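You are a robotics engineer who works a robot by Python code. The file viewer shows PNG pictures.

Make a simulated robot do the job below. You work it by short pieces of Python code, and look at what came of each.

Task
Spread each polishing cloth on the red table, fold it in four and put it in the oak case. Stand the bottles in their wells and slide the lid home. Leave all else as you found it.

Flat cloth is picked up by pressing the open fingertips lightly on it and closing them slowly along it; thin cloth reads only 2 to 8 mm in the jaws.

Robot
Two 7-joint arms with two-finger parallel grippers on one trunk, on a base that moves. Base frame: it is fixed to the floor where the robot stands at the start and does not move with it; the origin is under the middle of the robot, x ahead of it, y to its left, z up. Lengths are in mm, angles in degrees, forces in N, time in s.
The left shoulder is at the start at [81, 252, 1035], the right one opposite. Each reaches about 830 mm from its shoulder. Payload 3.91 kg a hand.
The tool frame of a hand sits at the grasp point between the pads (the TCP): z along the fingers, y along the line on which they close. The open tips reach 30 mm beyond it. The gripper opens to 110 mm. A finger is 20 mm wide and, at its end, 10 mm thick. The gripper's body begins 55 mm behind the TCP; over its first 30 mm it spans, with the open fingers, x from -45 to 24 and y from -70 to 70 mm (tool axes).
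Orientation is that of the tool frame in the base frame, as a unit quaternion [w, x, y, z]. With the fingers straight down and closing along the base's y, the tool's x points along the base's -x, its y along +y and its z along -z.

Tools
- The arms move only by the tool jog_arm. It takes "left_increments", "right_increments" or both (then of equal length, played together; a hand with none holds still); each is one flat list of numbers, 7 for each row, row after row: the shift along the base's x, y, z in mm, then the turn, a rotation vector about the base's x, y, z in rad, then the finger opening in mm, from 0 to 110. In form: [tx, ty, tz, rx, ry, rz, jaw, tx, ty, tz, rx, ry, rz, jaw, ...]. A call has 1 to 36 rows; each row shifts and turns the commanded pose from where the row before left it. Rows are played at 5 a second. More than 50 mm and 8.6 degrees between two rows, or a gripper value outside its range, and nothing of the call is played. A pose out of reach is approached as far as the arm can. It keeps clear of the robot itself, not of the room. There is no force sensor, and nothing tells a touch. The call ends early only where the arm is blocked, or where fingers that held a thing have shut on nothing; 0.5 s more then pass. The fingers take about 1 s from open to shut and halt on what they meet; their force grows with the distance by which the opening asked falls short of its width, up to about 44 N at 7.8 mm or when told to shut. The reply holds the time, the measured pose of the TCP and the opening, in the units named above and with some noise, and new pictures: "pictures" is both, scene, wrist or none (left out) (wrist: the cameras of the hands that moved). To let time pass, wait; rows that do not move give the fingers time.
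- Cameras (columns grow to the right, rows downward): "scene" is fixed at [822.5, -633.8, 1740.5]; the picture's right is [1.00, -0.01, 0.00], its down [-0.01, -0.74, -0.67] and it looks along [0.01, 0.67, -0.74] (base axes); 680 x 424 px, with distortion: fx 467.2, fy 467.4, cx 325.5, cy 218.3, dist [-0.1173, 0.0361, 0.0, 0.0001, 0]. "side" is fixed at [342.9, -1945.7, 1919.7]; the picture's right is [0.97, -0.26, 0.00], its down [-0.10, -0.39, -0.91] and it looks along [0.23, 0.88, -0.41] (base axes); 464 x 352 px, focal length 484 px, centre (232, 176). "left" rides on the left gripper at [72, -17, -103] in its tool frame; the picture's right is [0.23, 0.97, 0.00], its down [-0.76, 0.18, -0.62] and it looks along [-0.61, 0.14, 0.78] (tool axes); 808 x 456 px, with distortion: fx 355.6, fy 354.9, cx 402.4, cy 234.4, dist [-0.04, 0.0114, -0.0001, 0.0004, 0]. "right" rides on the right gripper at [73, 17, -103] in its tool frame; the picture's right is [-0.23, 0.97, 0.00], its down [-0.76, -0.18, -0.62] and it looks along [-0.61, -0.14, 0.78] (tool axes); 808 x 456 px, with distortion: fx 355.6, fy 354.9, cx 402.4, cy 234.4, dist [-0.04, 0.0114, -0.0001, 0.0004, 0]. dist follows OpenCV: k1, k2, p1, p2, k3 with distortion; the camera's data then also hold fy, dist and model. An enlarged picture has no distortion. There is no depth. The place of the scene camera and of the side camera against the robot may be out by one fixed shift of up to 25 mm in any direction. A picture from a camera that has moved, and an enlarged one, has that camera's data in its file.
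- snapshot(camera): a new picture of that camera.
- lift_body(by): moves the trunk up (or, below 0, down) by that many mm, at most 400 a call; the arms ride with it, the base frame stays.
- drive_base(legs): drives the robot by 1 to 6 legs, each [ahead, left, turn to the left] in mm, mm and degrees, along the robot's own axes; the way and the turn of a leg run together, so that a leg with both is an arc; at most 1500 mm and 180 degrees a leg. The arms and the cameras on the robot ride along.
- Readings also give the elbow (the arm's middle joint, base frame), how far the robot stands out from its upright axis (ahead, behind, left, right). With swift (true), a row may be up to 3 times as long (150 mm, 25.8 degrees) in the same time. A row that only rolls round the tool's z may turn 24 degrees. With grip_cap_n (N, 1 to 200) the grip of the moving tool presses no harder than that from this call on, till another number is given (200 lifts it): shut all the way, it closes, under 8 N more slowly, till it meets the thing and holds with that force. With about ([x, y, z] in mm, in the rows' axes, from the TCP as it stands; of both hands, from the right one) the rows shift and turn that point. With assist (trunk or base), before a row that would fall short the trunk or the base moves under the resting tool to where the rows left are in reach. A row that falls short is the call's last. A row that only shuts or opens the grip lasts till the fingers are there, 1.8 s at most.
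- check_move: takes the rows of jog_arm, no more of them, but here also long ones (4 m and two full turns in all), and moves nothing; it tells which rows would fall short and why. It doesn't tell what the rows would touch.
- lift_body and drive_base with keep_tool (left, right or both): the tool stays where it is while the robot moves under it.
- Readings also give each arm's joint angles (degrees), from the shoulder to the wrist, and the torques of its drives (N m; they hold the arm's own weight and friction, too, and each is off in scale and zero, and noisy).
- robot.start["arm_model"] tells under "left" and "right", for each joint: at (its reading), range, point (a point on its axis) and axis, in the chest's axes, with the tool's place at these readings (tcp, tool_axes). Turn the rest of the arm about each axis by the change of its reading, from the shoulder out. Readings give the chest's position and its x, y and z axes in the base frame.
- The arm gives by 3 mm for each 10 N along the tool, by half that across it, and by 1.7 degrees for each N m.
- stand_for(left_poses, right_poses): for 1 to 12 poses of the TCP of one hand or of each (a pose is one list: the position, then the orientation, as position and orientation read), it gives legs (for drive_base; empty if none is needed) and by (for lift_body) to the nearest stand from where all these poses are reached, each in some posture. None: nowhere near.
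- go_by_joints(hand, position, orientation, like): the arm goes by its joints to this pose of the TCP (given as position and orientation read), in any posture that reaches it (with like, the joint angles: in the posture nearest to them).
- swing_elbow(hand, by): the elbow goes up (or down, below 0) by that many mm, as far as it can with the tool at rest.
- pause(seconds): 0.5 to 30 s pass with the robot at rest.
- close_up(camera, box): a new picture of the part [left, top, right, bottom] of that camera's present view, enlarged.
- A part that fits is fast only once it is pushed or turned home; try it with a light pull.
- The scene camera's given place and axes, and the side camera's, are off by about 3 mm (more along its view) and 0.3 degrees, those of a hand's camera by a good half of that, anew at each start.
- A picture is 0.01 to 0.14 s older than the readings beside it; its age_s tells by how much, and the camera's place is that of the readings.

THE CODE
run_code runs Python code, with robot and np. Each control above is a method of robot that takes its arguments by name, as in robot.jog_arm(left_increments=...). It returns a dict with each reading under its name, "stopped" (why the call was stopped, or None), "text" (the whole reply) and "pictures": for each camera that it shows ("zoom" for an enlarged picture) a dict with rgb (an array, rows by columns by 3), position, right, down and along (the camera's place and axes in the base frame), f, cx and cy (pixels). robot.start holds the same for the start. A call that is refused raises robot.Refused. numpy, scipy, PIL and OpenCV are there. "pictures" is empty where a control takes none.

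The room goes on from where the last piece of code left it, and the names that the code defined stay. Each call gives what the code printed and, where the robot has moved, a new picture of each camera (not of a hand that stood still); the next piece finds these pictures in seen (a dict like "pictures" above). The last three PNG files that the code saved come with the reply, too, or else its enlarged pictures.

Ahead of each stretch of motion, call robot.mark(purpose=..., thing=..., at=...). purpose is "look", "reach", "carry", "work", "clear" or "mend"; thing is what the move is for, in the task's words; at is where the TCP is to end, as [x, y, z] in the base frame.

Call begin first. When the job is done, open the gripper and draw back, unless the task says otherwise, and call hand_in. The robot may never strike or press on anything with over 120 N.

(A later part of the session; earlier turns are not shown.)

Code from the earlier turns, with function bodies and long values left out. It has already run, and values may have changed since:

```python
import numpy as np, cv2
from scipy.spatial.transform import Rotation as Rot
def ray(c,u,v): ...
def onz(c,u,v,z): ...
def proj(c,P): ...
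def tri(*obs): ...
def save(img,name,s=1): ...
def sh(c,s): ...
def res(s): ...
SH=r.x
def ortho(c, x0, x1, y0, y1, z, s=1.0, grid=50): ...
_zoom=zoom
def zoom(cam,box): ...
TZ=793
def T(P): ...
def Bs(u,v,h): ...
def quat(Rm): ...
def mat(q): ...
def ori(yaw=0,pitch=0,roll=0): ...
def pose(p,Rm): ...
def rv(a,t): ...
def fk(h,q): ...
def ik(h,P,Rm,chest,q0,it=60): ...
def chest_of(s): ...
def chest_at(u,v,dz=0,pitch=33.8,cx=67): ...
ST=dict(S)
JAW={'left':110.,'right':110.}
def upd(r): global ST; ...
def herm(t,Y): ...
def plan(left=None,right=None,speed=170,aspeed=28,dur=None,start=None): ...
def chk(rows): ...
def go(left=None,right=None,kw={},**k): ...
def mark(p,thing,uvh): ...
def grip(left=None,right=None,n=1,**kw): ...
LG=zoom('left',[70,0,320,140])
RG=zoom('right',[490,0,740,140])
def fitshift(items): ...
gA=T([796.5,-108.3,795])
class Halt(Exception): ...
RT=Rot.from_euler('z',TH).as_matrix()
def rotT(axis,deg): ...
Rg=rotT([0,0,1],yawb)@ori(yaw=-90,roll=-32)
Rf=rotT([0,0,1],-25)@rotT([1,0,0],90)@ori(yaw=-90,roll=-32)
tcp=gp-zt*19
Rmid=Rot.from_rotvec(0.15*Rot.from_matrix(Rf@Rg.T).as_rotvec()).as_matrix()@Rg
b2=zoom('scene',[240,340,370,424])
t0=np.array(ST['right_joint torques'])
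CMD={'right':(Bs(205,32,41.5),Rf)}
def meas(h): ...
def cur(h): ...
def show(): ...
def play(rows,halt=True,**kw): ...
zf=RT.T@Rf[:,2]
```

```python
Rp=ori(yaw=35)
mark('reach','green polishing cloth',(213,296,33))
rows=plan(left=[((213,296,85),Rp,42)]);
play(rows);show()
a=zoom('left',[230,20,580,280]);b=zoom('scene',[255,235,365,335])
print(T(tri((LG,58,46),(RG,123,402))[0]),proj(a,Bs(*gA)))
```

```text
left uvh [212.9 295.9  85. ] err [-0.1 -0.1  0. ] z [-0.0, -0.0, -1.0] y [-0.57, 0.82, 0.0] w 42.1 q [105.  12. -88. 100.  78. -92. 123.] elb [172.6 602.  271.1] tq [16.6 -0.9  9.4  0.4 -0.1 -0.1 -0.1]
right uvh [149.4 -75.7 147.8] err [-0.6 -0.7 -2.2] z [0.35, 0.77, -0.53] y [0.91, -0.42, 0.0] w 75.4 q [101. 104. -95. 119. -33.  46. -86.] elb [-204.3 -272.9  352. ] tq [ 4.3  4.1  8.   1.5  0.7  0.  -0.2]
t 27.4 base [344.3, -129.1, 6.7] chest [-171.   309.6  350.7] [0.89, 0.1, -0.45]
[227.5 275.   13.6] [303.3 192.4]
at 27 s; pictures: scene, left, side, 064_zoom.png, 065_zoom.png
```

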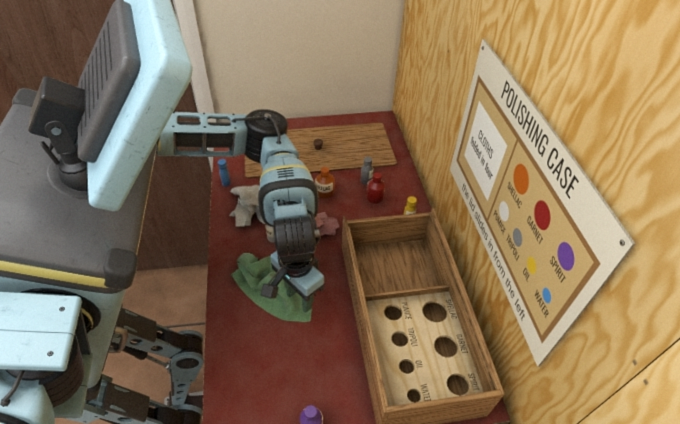

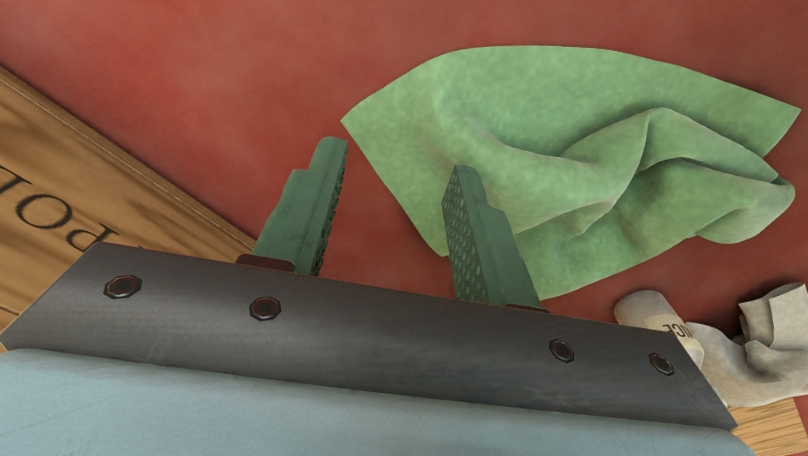

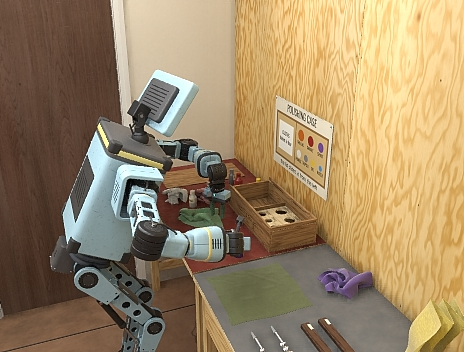

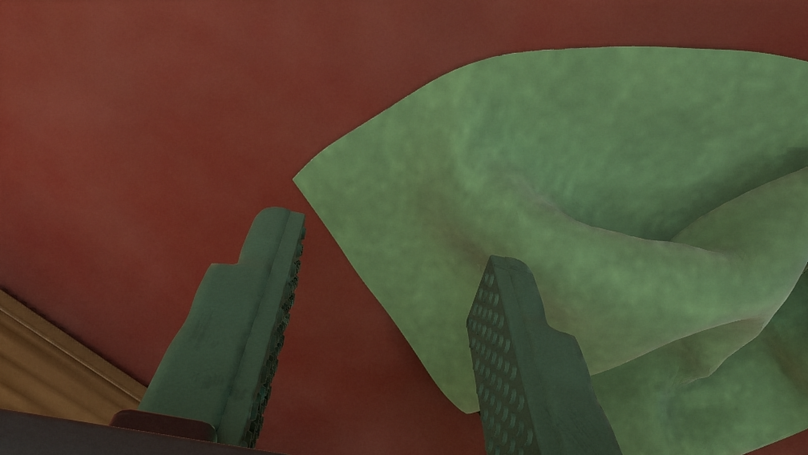

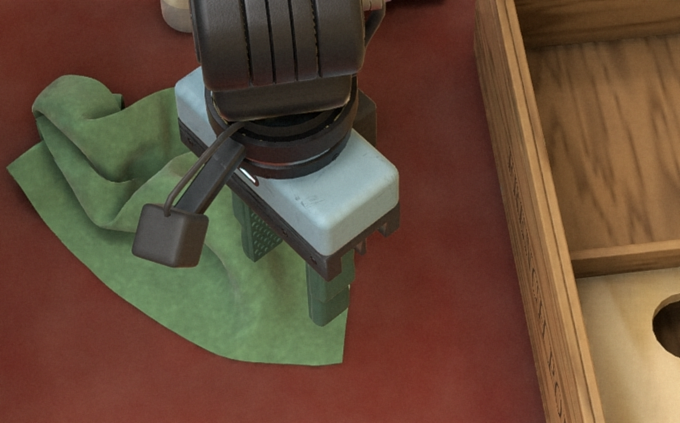

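```python
print([l for l in ST['text'].split('\n') if 'allow' in l])
P,e=tri((a,293,179),(LG,58,46));print(T(P),e)
for hh in (2,5,8):print(T(onz(a,293,179,TZ+hh)))
def tips(uvh,Rm,w):
    out=[]
    for s in(-1,1):
        out.append(np.array([Bs(*uvh)+Rm@np.array([x,s*y,30]) for x,y in[(-10,w/2),(10,w/2),(10,w/2+10),(-10,w/2+10)]]))
    return out
def draw(c,polys=(),pts=(),name='d.png',s=1):
    im=np.ascontiguousarray(c['rgb']).copy()
    if s!=1: im=cv2.resize(im,None,fx=s,fy=s,interpolation=cv2.INTER_CUBIC)
    for p in polys: cv2.polylines(im,[np.round(proj(c,p)*s).astype(np.int32)],True,(255,255,0),1,cv2.LINE_AA)
    for p in pts:
        q=proj(c,p)*s;cv2.drawMarker(im,(int(round(q[0])),int(round(q[1]))),(0,255,255),cv2.MARKER_CROSS,10,1)
    save(im,name);return im
draw(a,tips((213,296,35),Rp,42)+tips((213,296,85),Rp,42),name='d1.png');draw(b,tips((213,296,85),Rp,42),name='d2.png');
```

```text
["left joints allow a turn about the tool's z of: [290.0, -60.0]"]
[231.2 269.2   6.4] [1.5, 1.5]
[234.4 269.8   2. ]
[233.3 269.3   5. ]
[232.2 268.8   8. ]
at 27 s; pictures: d1.png, d2.png
```

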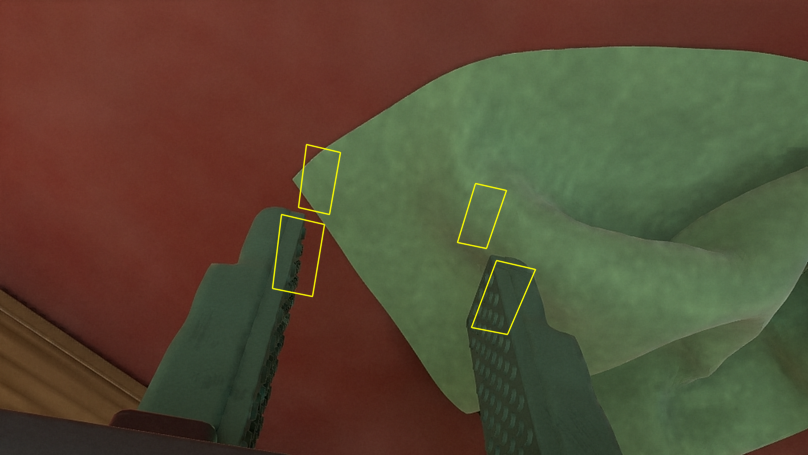

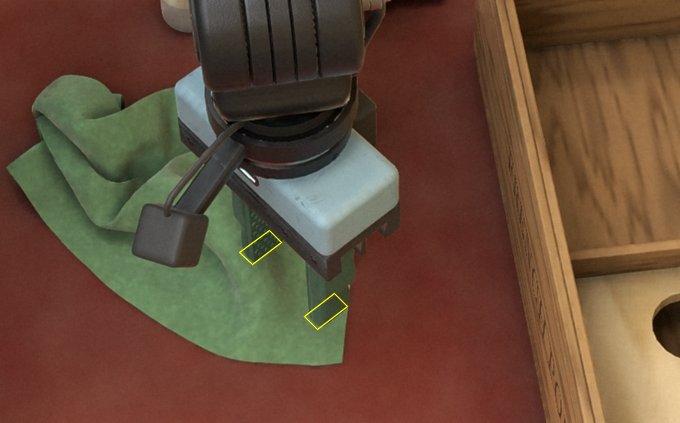

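```python
HC={'left':np.array([2.2,1.4]),'right':np.array([0.,0.])}
def fixc(z,cam):
    if cam in('scene','side'): return sh(z,SH)
    return sh(z,HC[cam][0]*np.array(z['right'])+HC[cam][1]*np.array(z['down']))
def zoom(cam,box): return fixc(_zoom(cam,box),cam)
def snap(cam): return fixc(robot.snapshot(camera=cam)['pictures'][cam],cam)
go(left=[((211,298,48),),((211,298,32),)],speed=[70,25]);show()
a=zoom('left',[280,60,530,250])
```

```text
left uvh [210.7 298.3  35.3] err [-0.3  0.3  3.3] z [-0.0, -0.0, -1.0] y [-0.57, 0.82, 0.0] w 42.1 q [100.  12. -91.  98.  73. -88. 121.] elb [164.7 603.  243.9] tq [12.6 -1.8  6.3 -0.3 -0.2  0.1 -0.1]
right uvh [149.  -75.6 148.1] err [-1.  -0.6 -1.9] z [0.35, 0.77, -0.53] y [0.91, -0.42, 0.0] w 75.4 q [101. 104. -95. 119. -33.  46. -86.] elb [-204.2 -271.8  352. ] tq [ 3.9  3.4  8.2  1.4  0.6 -0.  -0.1]
t 28.8 base [344.3, -129.1, 6.7] chest [-171.4  309.8  350.8] [0.89, 0.1, -0.45]
at 29 s; pictures: scene, left, side, 068_zoom.png
```

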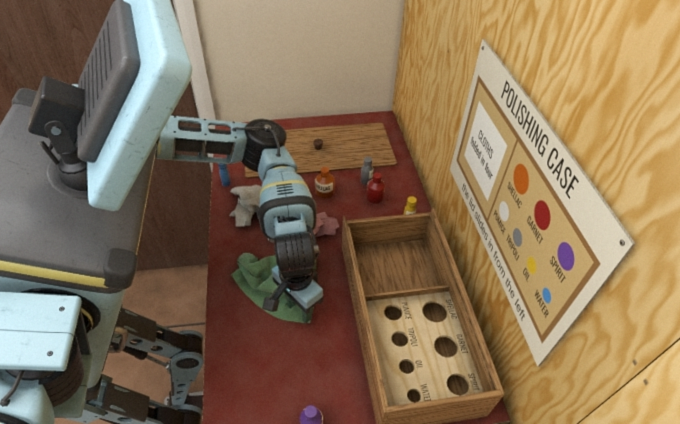

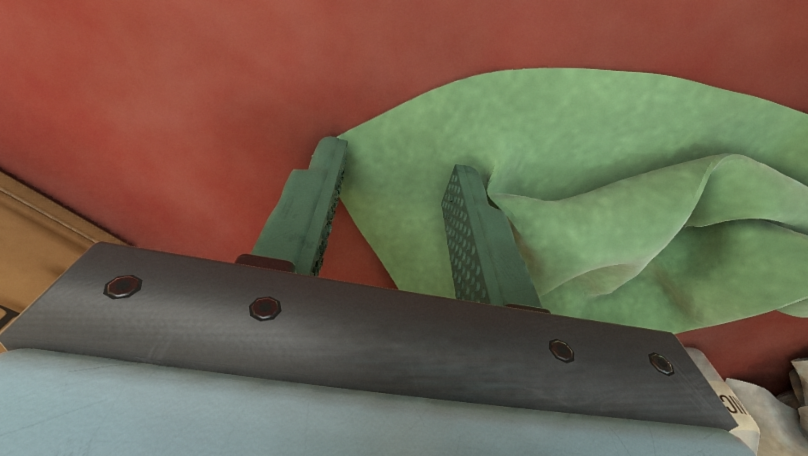

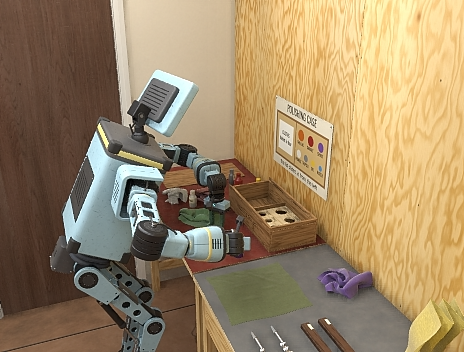

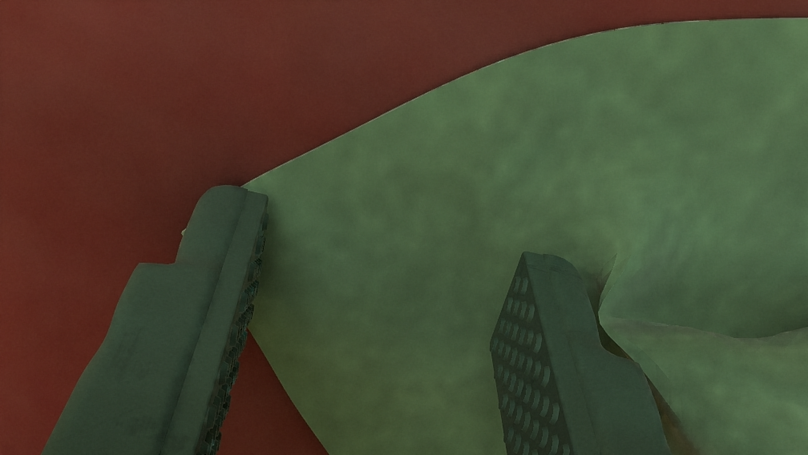

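```python
def pinch(hands,cap=200,n=4):
    rows={h:np.array([[0,0,0,0,0,0,j] for j in list(np.linspace(JAW[h],14,n+1)[1:])+[0]],float) for h in hands}
    return play(rows,grip_cap_n=cap)
pinch(['left']);show()
a=zoom('left',[280,60,530,250]);b=zoom('scene',[255,255,345,335])
```

```text
left uvh [210.9 297.5  35.1] err [-0.1 -0.5  3.1] z [0.0, -0.0, -1.0] y [-0.57, 0.82, -0.0] w 2.1 q [100.  12. -91.  99.  73. -88. 122.] elb [164.7 603.1 243. ] tq [13.4 -0.5  6.5 -0.1 -0.2 -0.3 -0.1]
right uvh [149.  -75.7 147.9] err [-1.  -0.7 -2.1] z [0.35, 0.77, -0.53] y [0.91, -0.42, 0.0] w 75.4 q [101. 104. -95. 119. -33.  46. -86.] elb [-204.2 -272.9  351.9] tq [ 4.1  3.9  8.3  1.6  0.6  0.  -0.1]
t 31.2 base [344.3, -129.1, 6.7] chest [-171.4  309.6  350.7] [0.89, 0.1, -0.45]
at 31 s; pictures: scene, left, side, 071_zoom.png, 072_zoom.png
```

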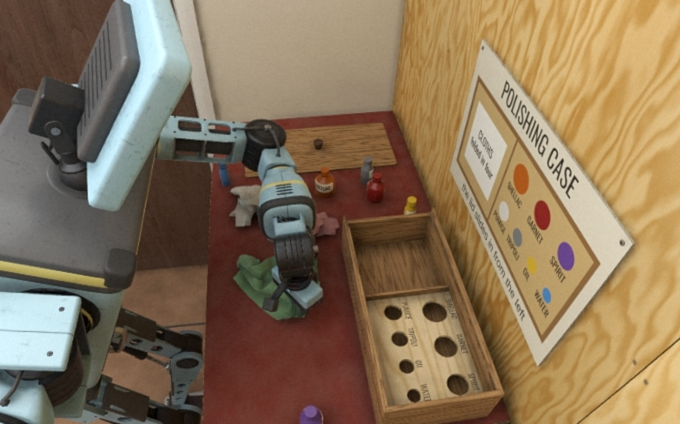

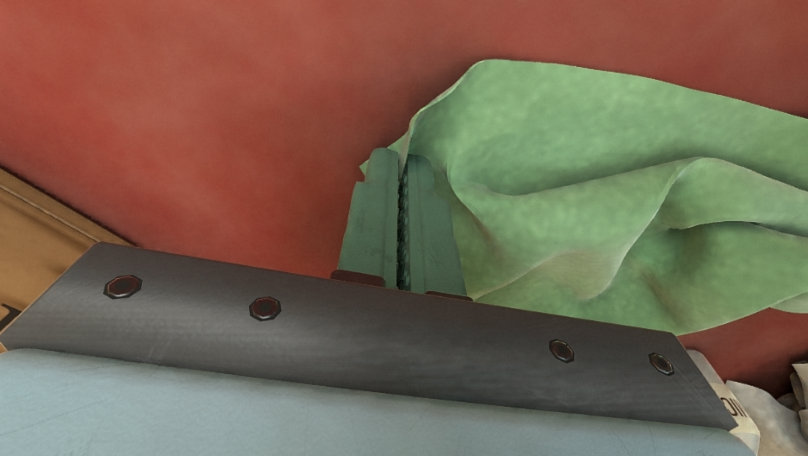

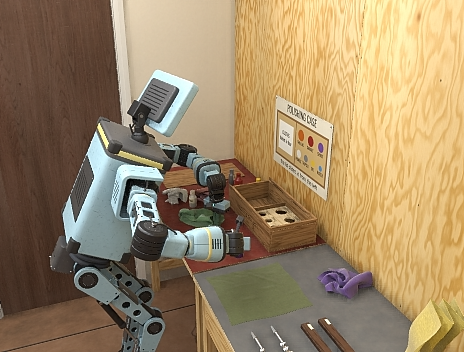

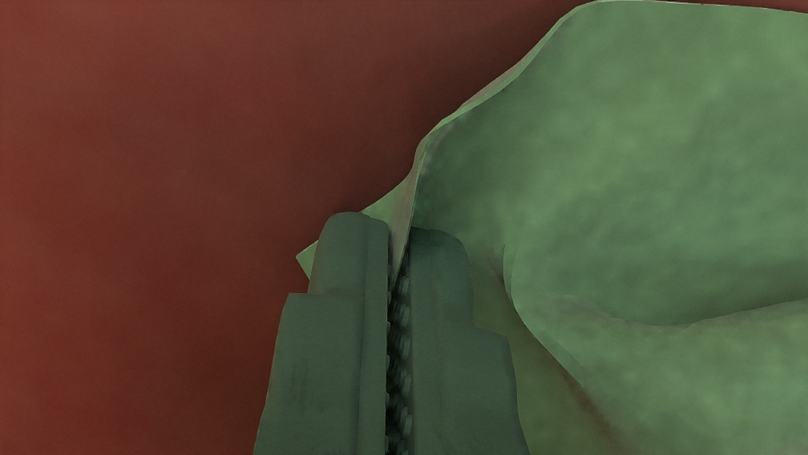

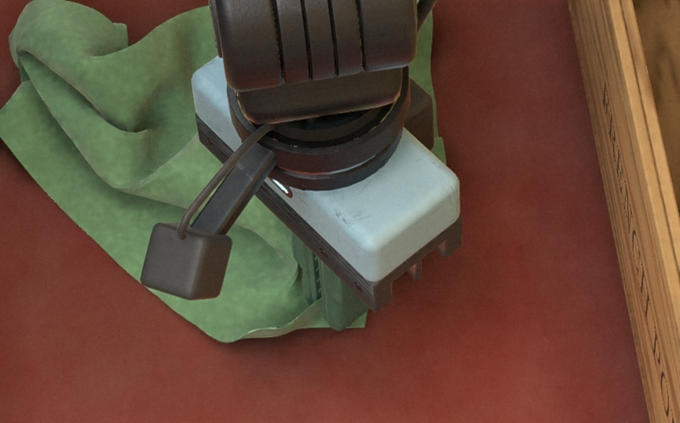

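```python
Rh=ori(yaw=35,roll=-35,pitch=10)
rows=plan(left=[((195,320,150),ori(yaw=35,roll=-8)),((170,370,410),Rh)],speed=150)
r=robot.check_move(left_increments=[float(x) for x in rows['left'].ravel()]);print(r['text'])
if 'every row' in r['text']:
    mark('work','green polishing cloth',(170,370,410))
    play(rows);show()
    a=zoom('scene',[200,140,380,320]);b=zoom('side',[160,120,260,230])
```

```text
every row is in reach
left uvh [170.  369.5 410.8] err [ 0.  -0.5  0.8] z [0.17, -0.57, -0.81] y [-0.52, 0.64, -0.56] w 2.1 q [121.  34. -50. 119. 105. -89. 127.] elb [135.5 727.4 383.1] tq [13.5 -0.2  7.1 -3.4 -0.2  0.4 -0.1]
right uvh [149.4 -75.7 147.8] err [-0.6 -0.7 -2.2] z [0.35, 0.77, -0.53] y [0.91, -0.42, 0.0] w 75.4 q [101. 104. -95. 119. -33.  46. -86.] elb [-204.2 -273.1  353. ] tq [ 4.1  3.9  8.4  1.5  0.6  0.  -0.1]
t 34.3 base [344.3, -129.1, 6.7] chest [-171.1  309.7  351.2] [0.89, 0.1, -0.45]
at 35 s; pictures: scene, left, side, 076_zoom.png, 077_zoom.png
```

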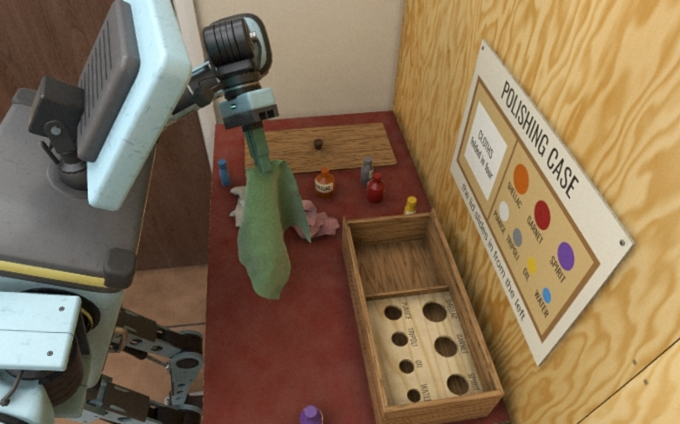

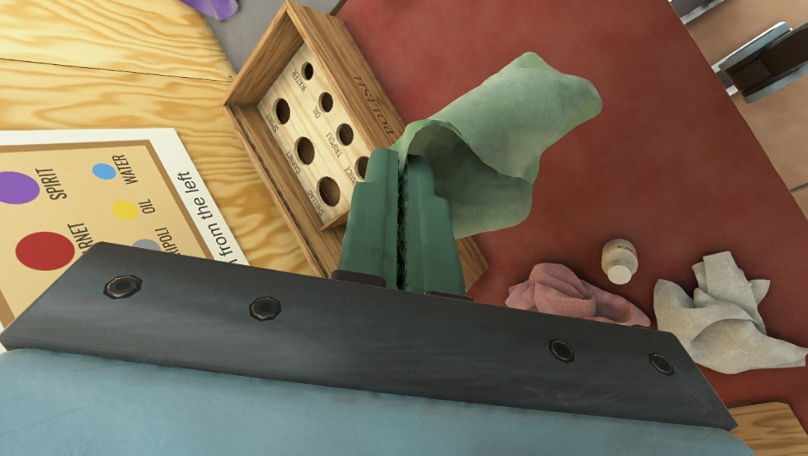

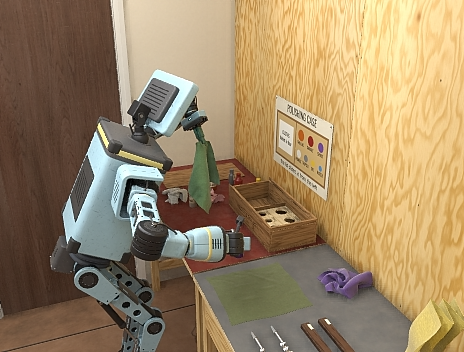

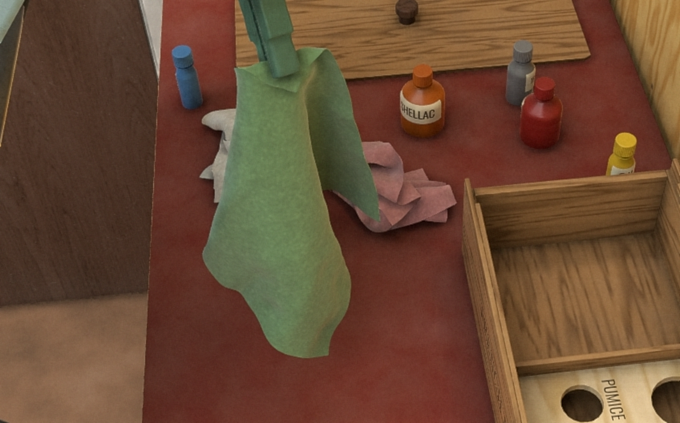

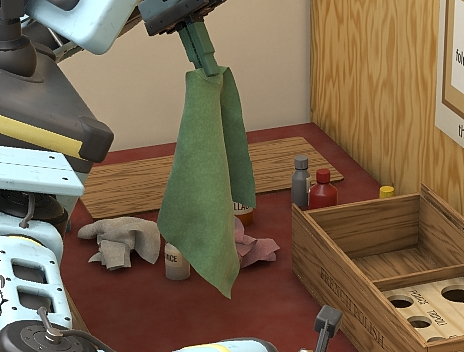

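```python
print(T(tri((a,377,221),(b,255,207))[0]),tri((a,377,221),(b,255,207))[1])
print(T(tri((a,203,257),(b,158,222))[0]),tri((a,203,257),(b,158,222))[1])
print(T(tri((a,328,355),(b,230,298))[0]),tri((a,328,355),(b,230,298))[1])
print(T(tri((a,326,48),(b,229,67))[0]),T(tri((a,235,69),(b,186,72))[0]))
a2=zoom('scene',[200,150,350,305]);b2=zoom('side',[170,135,240,218]);l2=zoom('left',[360,30,640,260])
save(a2['rgb'],'a.png',1.5);save(b2['rgb'],'b.png',2);save(l2['rgb'],'l.png')
```

```text
[242.3 384.6 170. ] [2.0, 2.0]
[ 88.4 346.9 190.5] [1.5, 1.5]
[182.8 317.6  67.2] [1.8, 1.8]
[207.8 378.1 387.1] [139.9 353.4 396.8]
at 38 s; pictures: a.png, b.png, l.png
```

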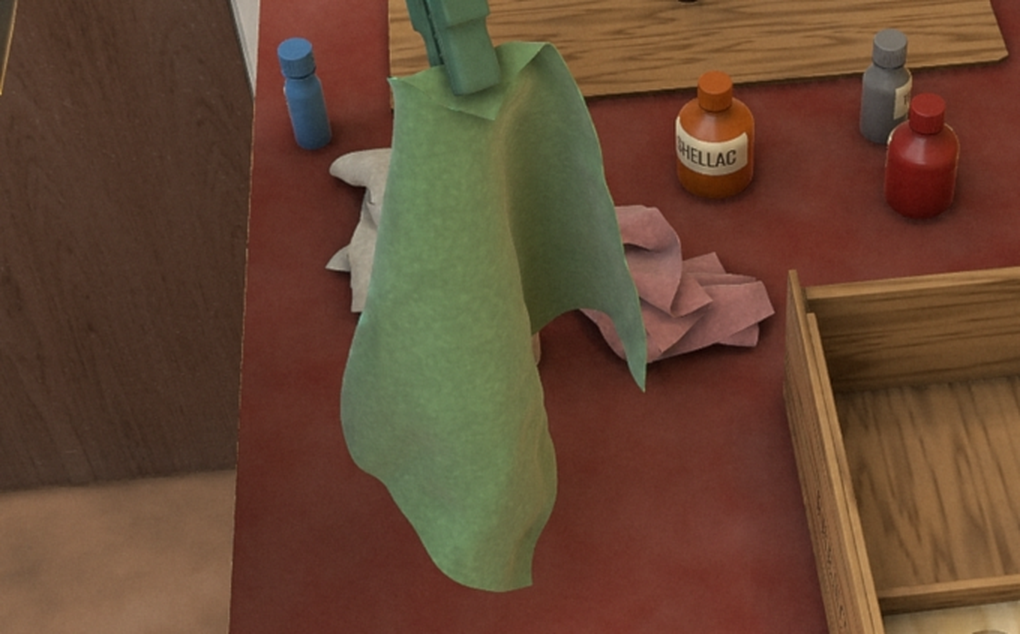

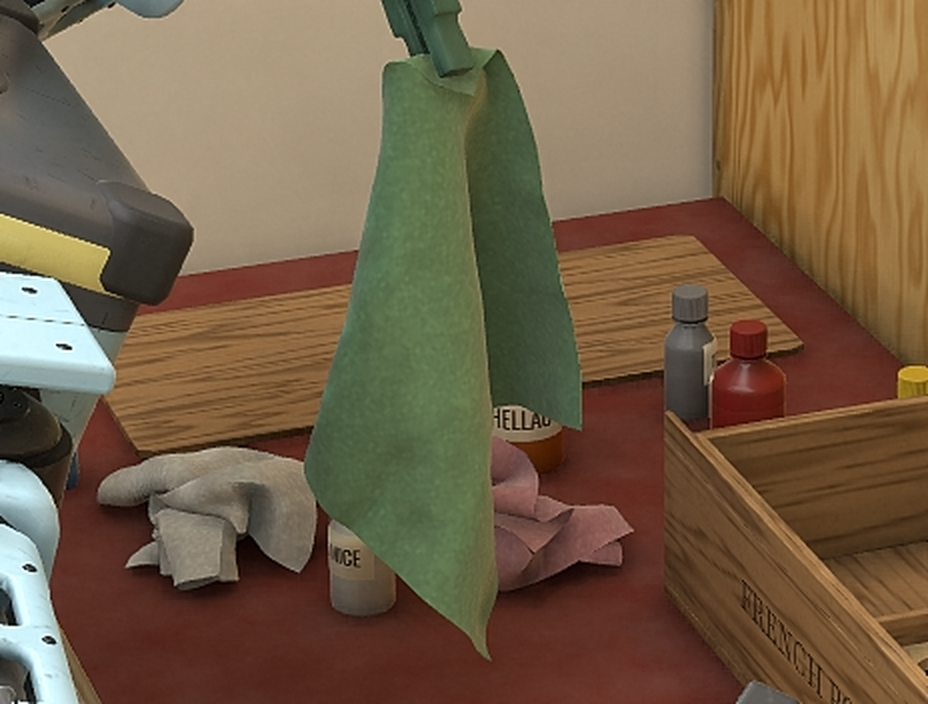

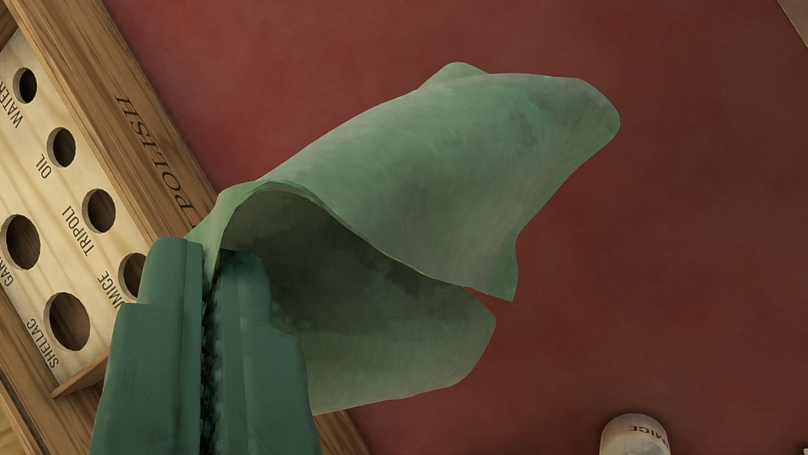

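```python
def tr(*obs):
    P,e=tri(*obs);print(T(P),e);return T(P)
def epi(c1,p1,c2,pts):
    """best point along polyline pts in c2 matching p1 in c1"""
    pts=np.array(pts,float);best=None
    for i in range(len(pts)-1):
        for f in np.linspace(0,1,60):
            q=pts[i]*(1-f)+pts[i+1]*f;P,e=tri((c1,*p1),(c2,*q))
            if best is None or e[0]<best[1]: best=(T(P),e[0],q)
    return best
Bc=tr((a2,645/1.5,390/1.5),(b2,581/2,430/2))
edge=np.array([(581,430),(565,427),(545,415),(525,404),(495,406)])/2
for p in [(625,355),(605,322),(585,308),(555,318)]: print(p,epi(a2,np.array(p)/1.5,b2,edge))
Cc=tr((l2,514,301),(a2,400/1.5,330/1.5))
rc=snap('right');print(proj(rc,Bs(*Bc)))
for hh in (170,180,190): print(T(onz(l2,514,301,TZ+hh)),T(onz(l2,315,414,TZ+hh)),T(onz(l2,455,383,TZ+hh)))
```

```text
[240.5 348.8 179.4] [1.6, 1.6]
(625, 355) (array([234.4, 375.9, 174.4]), 0.1, array([277.8, 210.7]))
(605, 322) (array([226.1, 398.5, 175.7]), 0.0, array([263.3, 202.5]))
(585, 308) (array([216.6, 414.8, 169.9]), 0.0, array([250. , 202.8]))
(555, 318) (array([203.5, 396. , 181.9]), 4.0, array([247.5, 203. ]))
[137.7 393.  200.6] [16.7, 16.7]
[ 202.2 -298.9]
[159.1 400.1 170. ] [277.3 401.7 170. ] [201.8 421.6 170. ]
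[157.4 399.5 180. ] [272.1 401.1 180. ] [198.9 420.4 180. ]
[155.6 399.  190. ] [267.  400.5 190. ] [195.9 419.2 190. ]
at 39 s; pictures: none, as the robot has not moved
```

```python
a2=zoom('scene',[200,150,350,305]);b2=zoom('side',[170,135,240,218])
save(np.hstack([cv2.resize(a2['rgb'],None,fx=1.5,fy=1.5)[:634,300:820],cv2.resize(b2['rgb'],None,fx=2,fy=2)[40:674,250:700]]),'a.png')
print(proj(a2,Bs(*Bc))*1.5-[300,0],proj(b2,Bs(*Bc))*2-[250,40]+[520,0])
```

```text
[342.3 388.6] [853.9 391. ]
at 39 s; pictures: a.png
```

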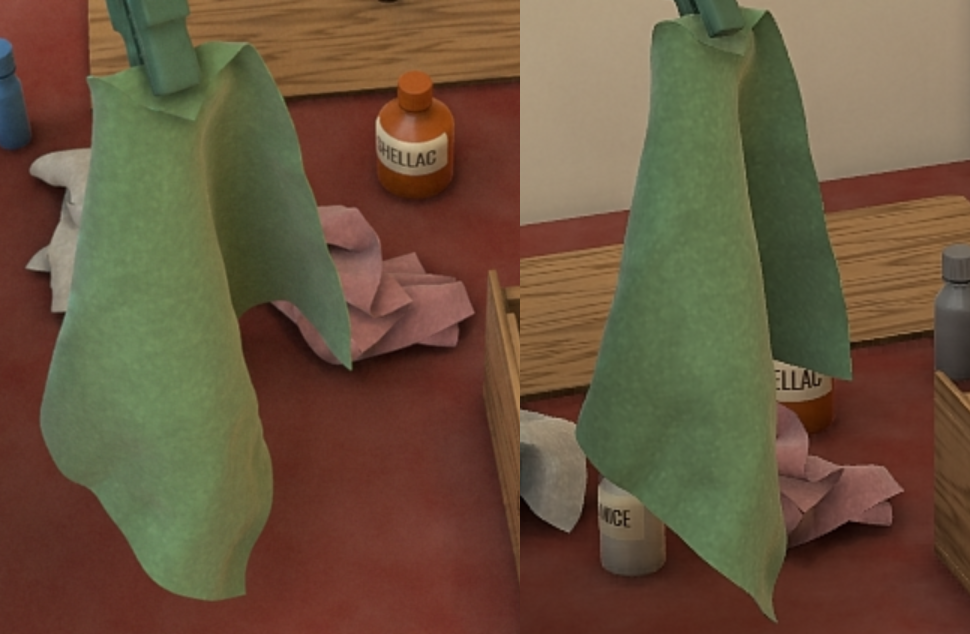

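```python
import time
ims=[];ims2=[];cs=[]
for i in range(6):
    za=zoom('scene',[250,180,330,270]);zb=zoom('side',[190,160,240,210]);cs.append((za,zb))
    ims.append(za['rgb'][:,180:560]);ims2.append(zb['rgb'][:,130:400])
    time.sleep(0.4)
save(np.vstack([np.hstack(ims[:3]),np.hstack(ims[3:])]),'a.png');save(np.vstack([np.hstack(ims2[:3]),np.hstack(ims2[3:])]),'b.png')
print(robot.snapshot(camera='side')['text'])
```

```text
taken
at 39 s; pictures: a.png, b.png
```

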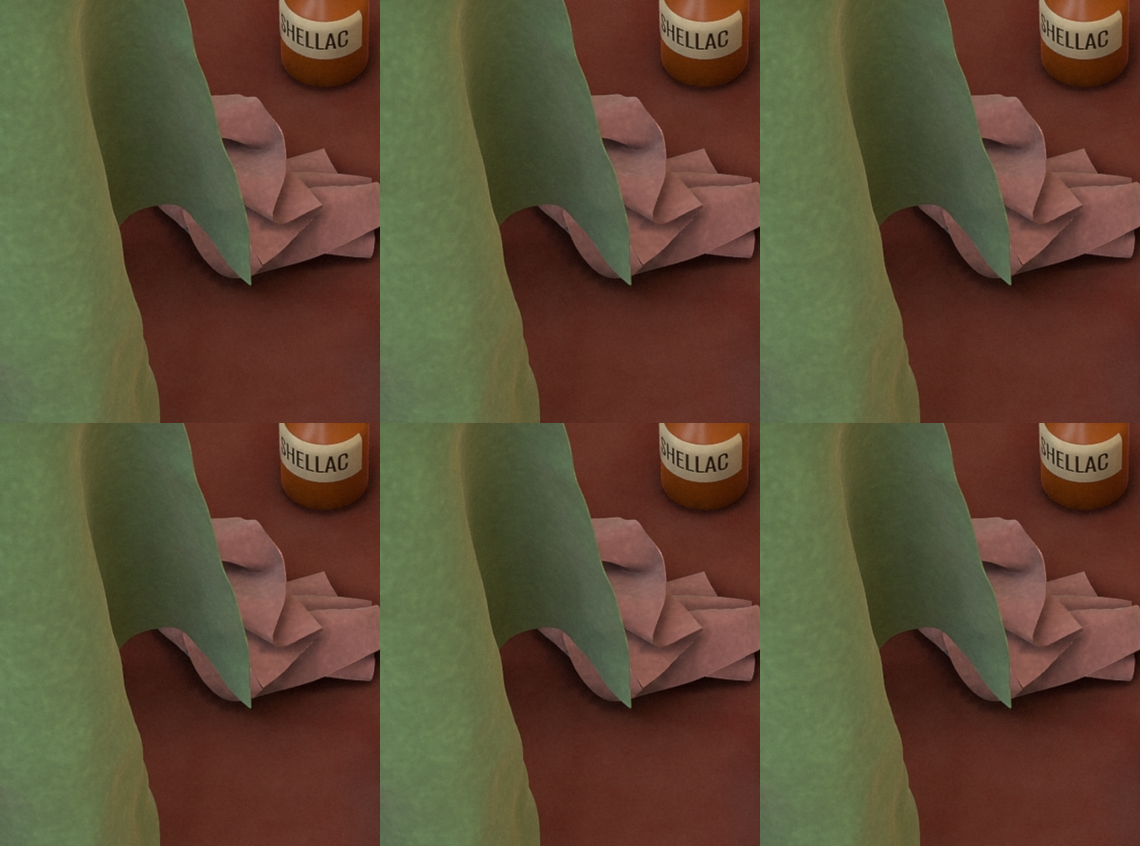

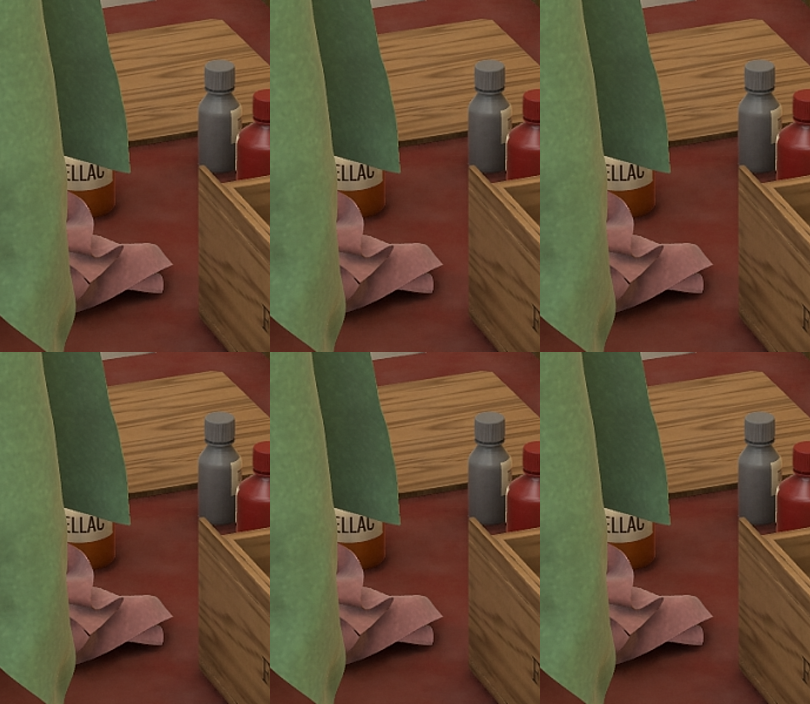

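```python
za,zb=cs[-1];Bc=tr((za,251+180,285),(zb,130+130,173))
def frame(z,xhint):
    z=np.array(z,float);z/=np.linalg.norm(z);x=np.array(xhint,float);x=x-z*(x@z);x/=np.linalg.norm(x)
    return RT@np.column_stack([x,np.cross(z,x),z])
def zax(Rm): return RT.T@Rm[:,2]
Rs=frame([-0.33,0.94,-0.2],[0,0,1])
pre=Bc+[0,0,16]-zax(Rs)*80
rows=plan(right=[((195,70,205),),(pre,Rs,44)])
rows=plan(right=[((195,70,205),frame([0.05,0.94,-0.35],[0,0,1]),60),(pre,Rs,44)])
r=robot.check_move(right_increments=[float(x) for x in rows['right'].ravel()]);print(r['text'])
if 'every row' in r['text']:
    mark('reach','green polishing cloth',Bc)
    play(rows);show()
    a=zoom('scene',[230,170,360,300]);b=zoom('side',[180,150,250,220]);c=zoom('right',[230,20,580,280])
```

```text
[245.6 361.4 178.7] [1.1, 1.1]
every row is in reach
left uvh [169.8 370.  410.3] err [-0.2 -0.   0.3] z [0.17, -0.57, -0.8] y [-0.52, 0.64, -0.56] w 2.1 q [121.  34. -50. 120. 105. -89. 127.] elb [135.5 728.4 382. ] tq [13.6 -0.4  7.3 -3.4 -0.2  0.5 -0.1]
right uvh [271.2 286.4 208. ] err [-0.4 -1.  -2.5] z [-0.32, 0.93, -0.2] y [0.94, 0.33, 0.0] w 44.2 q [103.  36. -86.  89. -22.  56. -88.] elb [ 124.2 -114.2  275.9] tq [17.6  1.4  9.2  2.5  0.7 -0.  -0.1]
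t 42.0 base [344.3, -129.1, 6.7] chest [-171.   309.6  350.9] [0.89, 0.1, -0.45]
at 42 s; pictures: scene, right, side, 100_zoom.png, 101_zoom.png, 102_zoom.png
```

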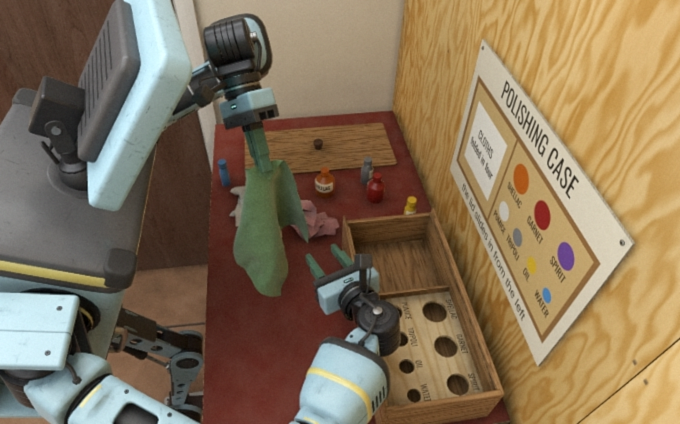

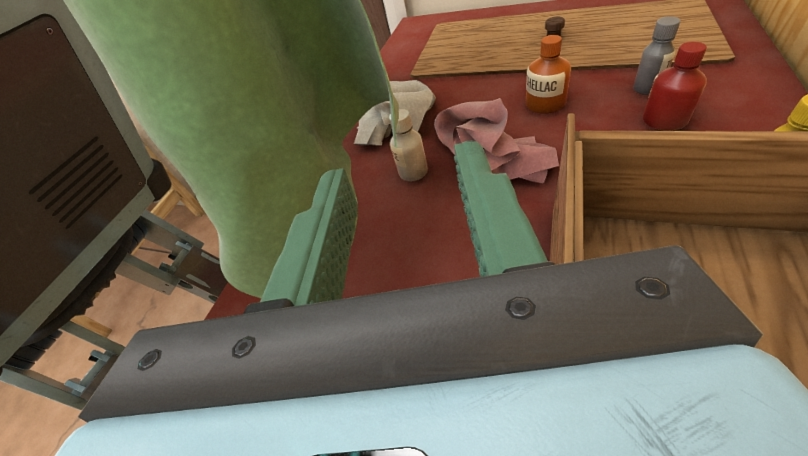

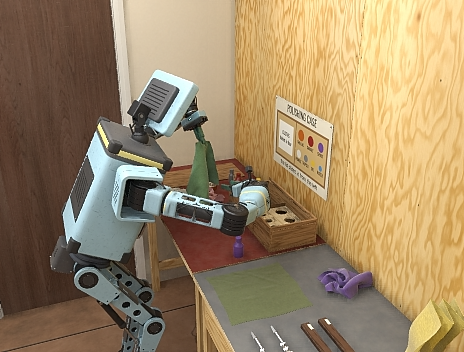

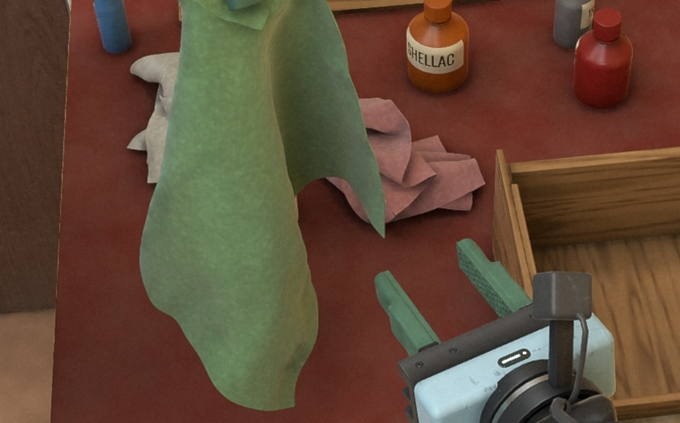

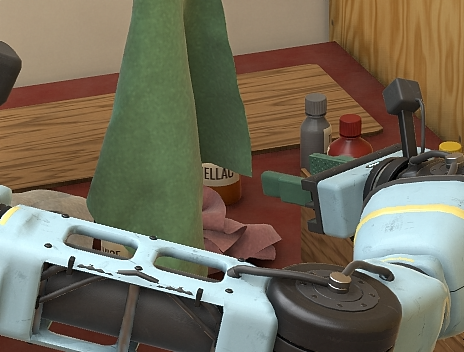

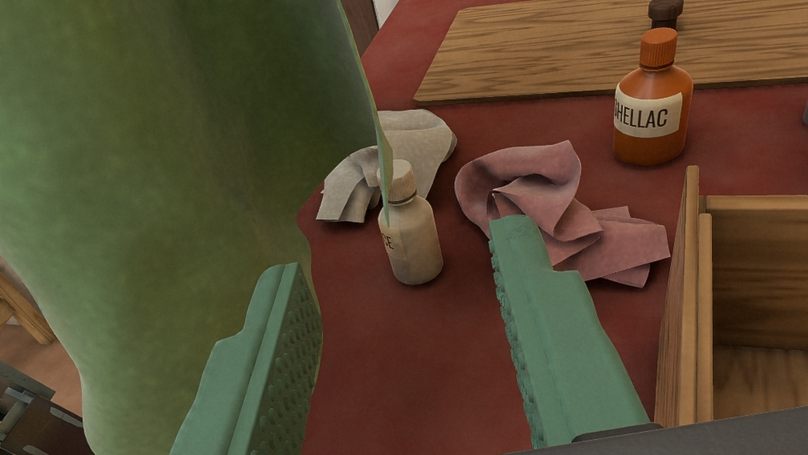

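```python
Bc=tr((a,385,238),(b,252,175));tr((a,385,238),(b,252,175),(c,388,226))
p,Rm=meas('right');
print('tip told',T(p+Rm@[10,-27,30]));tr((a,381,274),(b,266,173))
draw(c,tips(T(p),Rm,44),[Bs(*Bc)],name='d1.png');
```

```text
[242.9 352.6 181.7] [1.7, 1.7]
[242.5 352.2 183.8] [2.6, 1.7, 2.6]
tip told [235.3 307.1 211.8]
[237.2 304.8 205.9] [0.4, 0.4]
at 42 s; pictures: d1.png
```

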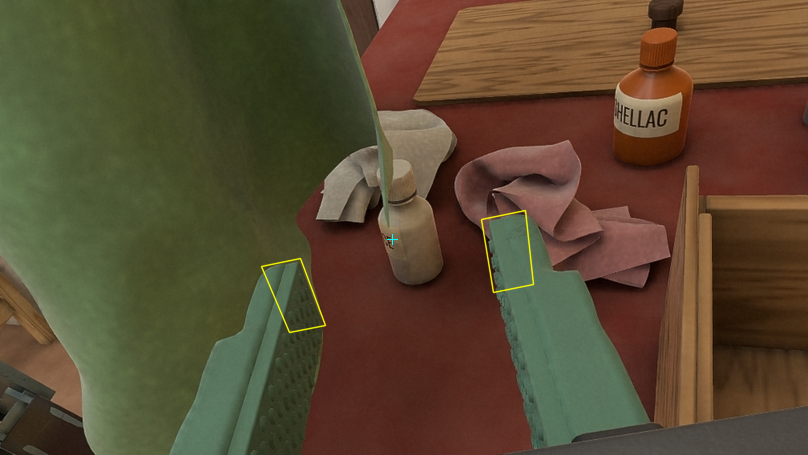

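```python
g=np.array([242,354,186+14])+zax(Rs)*3
go(right=[(g,Rs,40)],speed=80)
grip(right=0,grip_cap_n=200);show()
a=zoom('scene',[230,170,360,300]);c=zoom('right',[230,20,580,280])
```

```text
left uvh [169.8 370.1 410.3] err [-0.2  0.1  0.3] z [0.17, -0.57, -0.8] y [-0.53, 0.64, -0.56] w 2.1 q [121.  34. -50. 120. 105. -89. 127.] elb [135.5 728.4 382. ] tq [13.6 -0.8  7.5 -3.6 -0.2  0.4 -0.1]
right uvh [240.1 356.1 197.2] err [-0.9 -0.6 -2.2] z [-0.33, 0.92, -0.2] y [0.94, 0.33, -0.0] w 1.8 q [103.  29. -89.  93. -24.  46. -86.] elb [140.3 -81.  268. ] tq [17.8 -0.2  9.2  2.3  0.7  0.  -0.1]
t 44.2 base [344.3, -129.1, 6.7] chest [-170.9  309.7  350.6] [0.89, 0.1, -0.45]
at 44 s; pictures: scene, right, side, 106_zoom.png, 107_zoom.png
```

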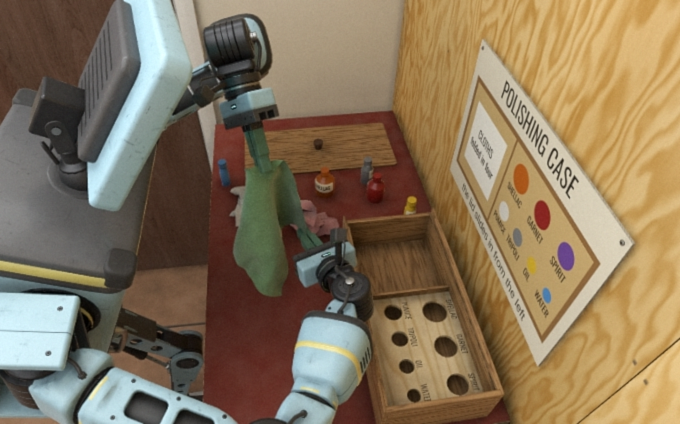

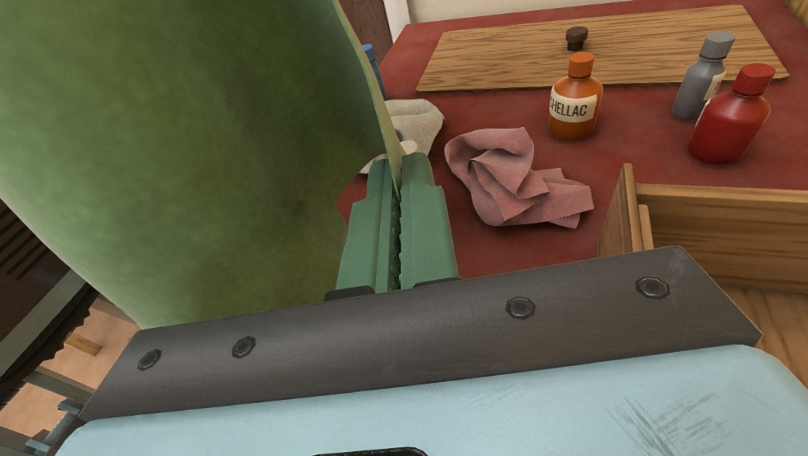

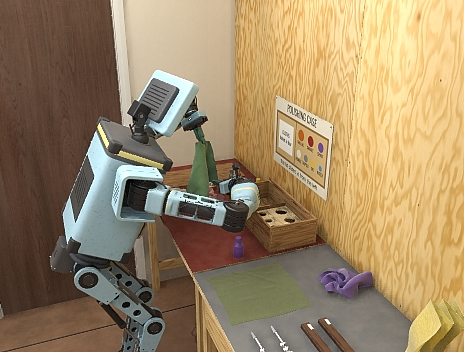

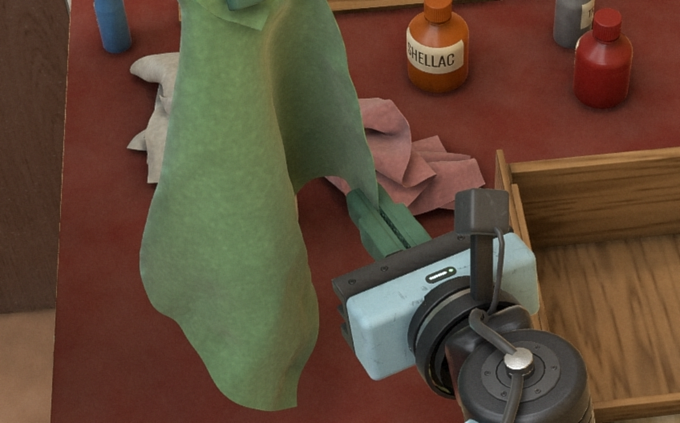

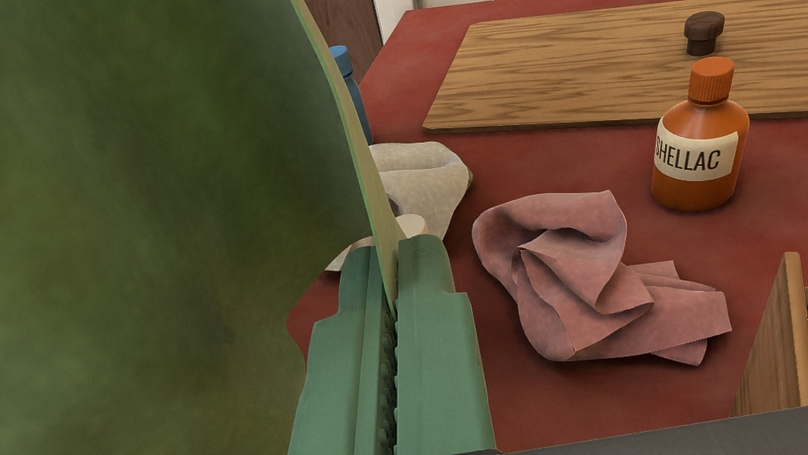

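```python
mark('work','green polishing cloth',(215,300,330))
upd(robot.lift_body(by=90));CMD.clear();show()
RL=ori(yaw=-90,roll=-25);RR_=ori(yaw=-90,roll=25)
def tcp_of(tip,Rm): return np.array(tip,float)-30*zax(Rm)
rows=plan(left=[(tcp_of((215,410,300),RL),RL)],right=[(tcp_of((215,203,300),RR_),RR_)],aspeed=36)
def chk2(rows):
    N=len(next(iter(rows.values())))
    if N>36: return 'every row' in chk(rows)['text']
    r=robot.check_move(**{h+'_increments':[float(x) for x in r.ravel()] for h,r in rows.items()});print(N,r['text']);return 'every row' in r['text']
if chk2(rows):
    play(rows);show()
    a=zoom('scene',[200,170,380,350]);b=zoom('side',[165,140,265,240])
```

```text
left uvh [171.4 370.4 498.4] err  z [0.16, -0.57, -0.81] y [-0.52, 0.64, -0.56] w 2.1 q [103.  32. -49. 114. 100. -92. 120.] elb [104.9 717.1 458.9] tq [15.1 -0.7  7.9 -3.  -0.1  0.3 -0. ]
right uvh [241.2 356.6 285.6] err  z [-0.32, 0.93, -0.19] y [0.94, 0.33, 0.0] w 1.8 q [ 73.  21. -64.  81. -48.  62. -74.] elb [ 88.8 -39.6 291.8] tq [17.9  0.2  7.8  4.8  0.7 -0.2 -0.1]
t 45.9 base [344.4, -129.1, 6.7] chest [-211.2  310.   446.4] [0.97, 0.11, -0.23]
22 every row is in reach
left uvh [213.6 421.8 329.1] err [-1.4 -0.9  1.9] z [-0.0, -0.42, -0.91] y [1.0, -0.0, -0.0] w 2.1 q [ 82.  36. -51. 111.  91. -96. -20.] elb [ 79.3 738.2 355.1] tq [15.4  0.9  8.   0.6 -0.   0.3 -0.1]
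right uvh [214.3 190.4 327.8] err [-0.7  0.1  0.6] z [-0.0, 0.42, -0.91] y [1.0, 0.0, -0.0] w 1.8 q [105.  44. -82. 110. -76.  76. -25.] elb [  63.9 -154.3  453. ] tq [16.2 -0.3  8.8  0.4  0.1 -0.3 -0.1]
t 51.0 base [344.3, -129.1, 6.7] chest [-211.9  310.2  447. ] [0.97, 0.11, -0.23]
at 51 s; pictures: scene, right, left, side, 112_zoom.png, 113_zoom.png
```

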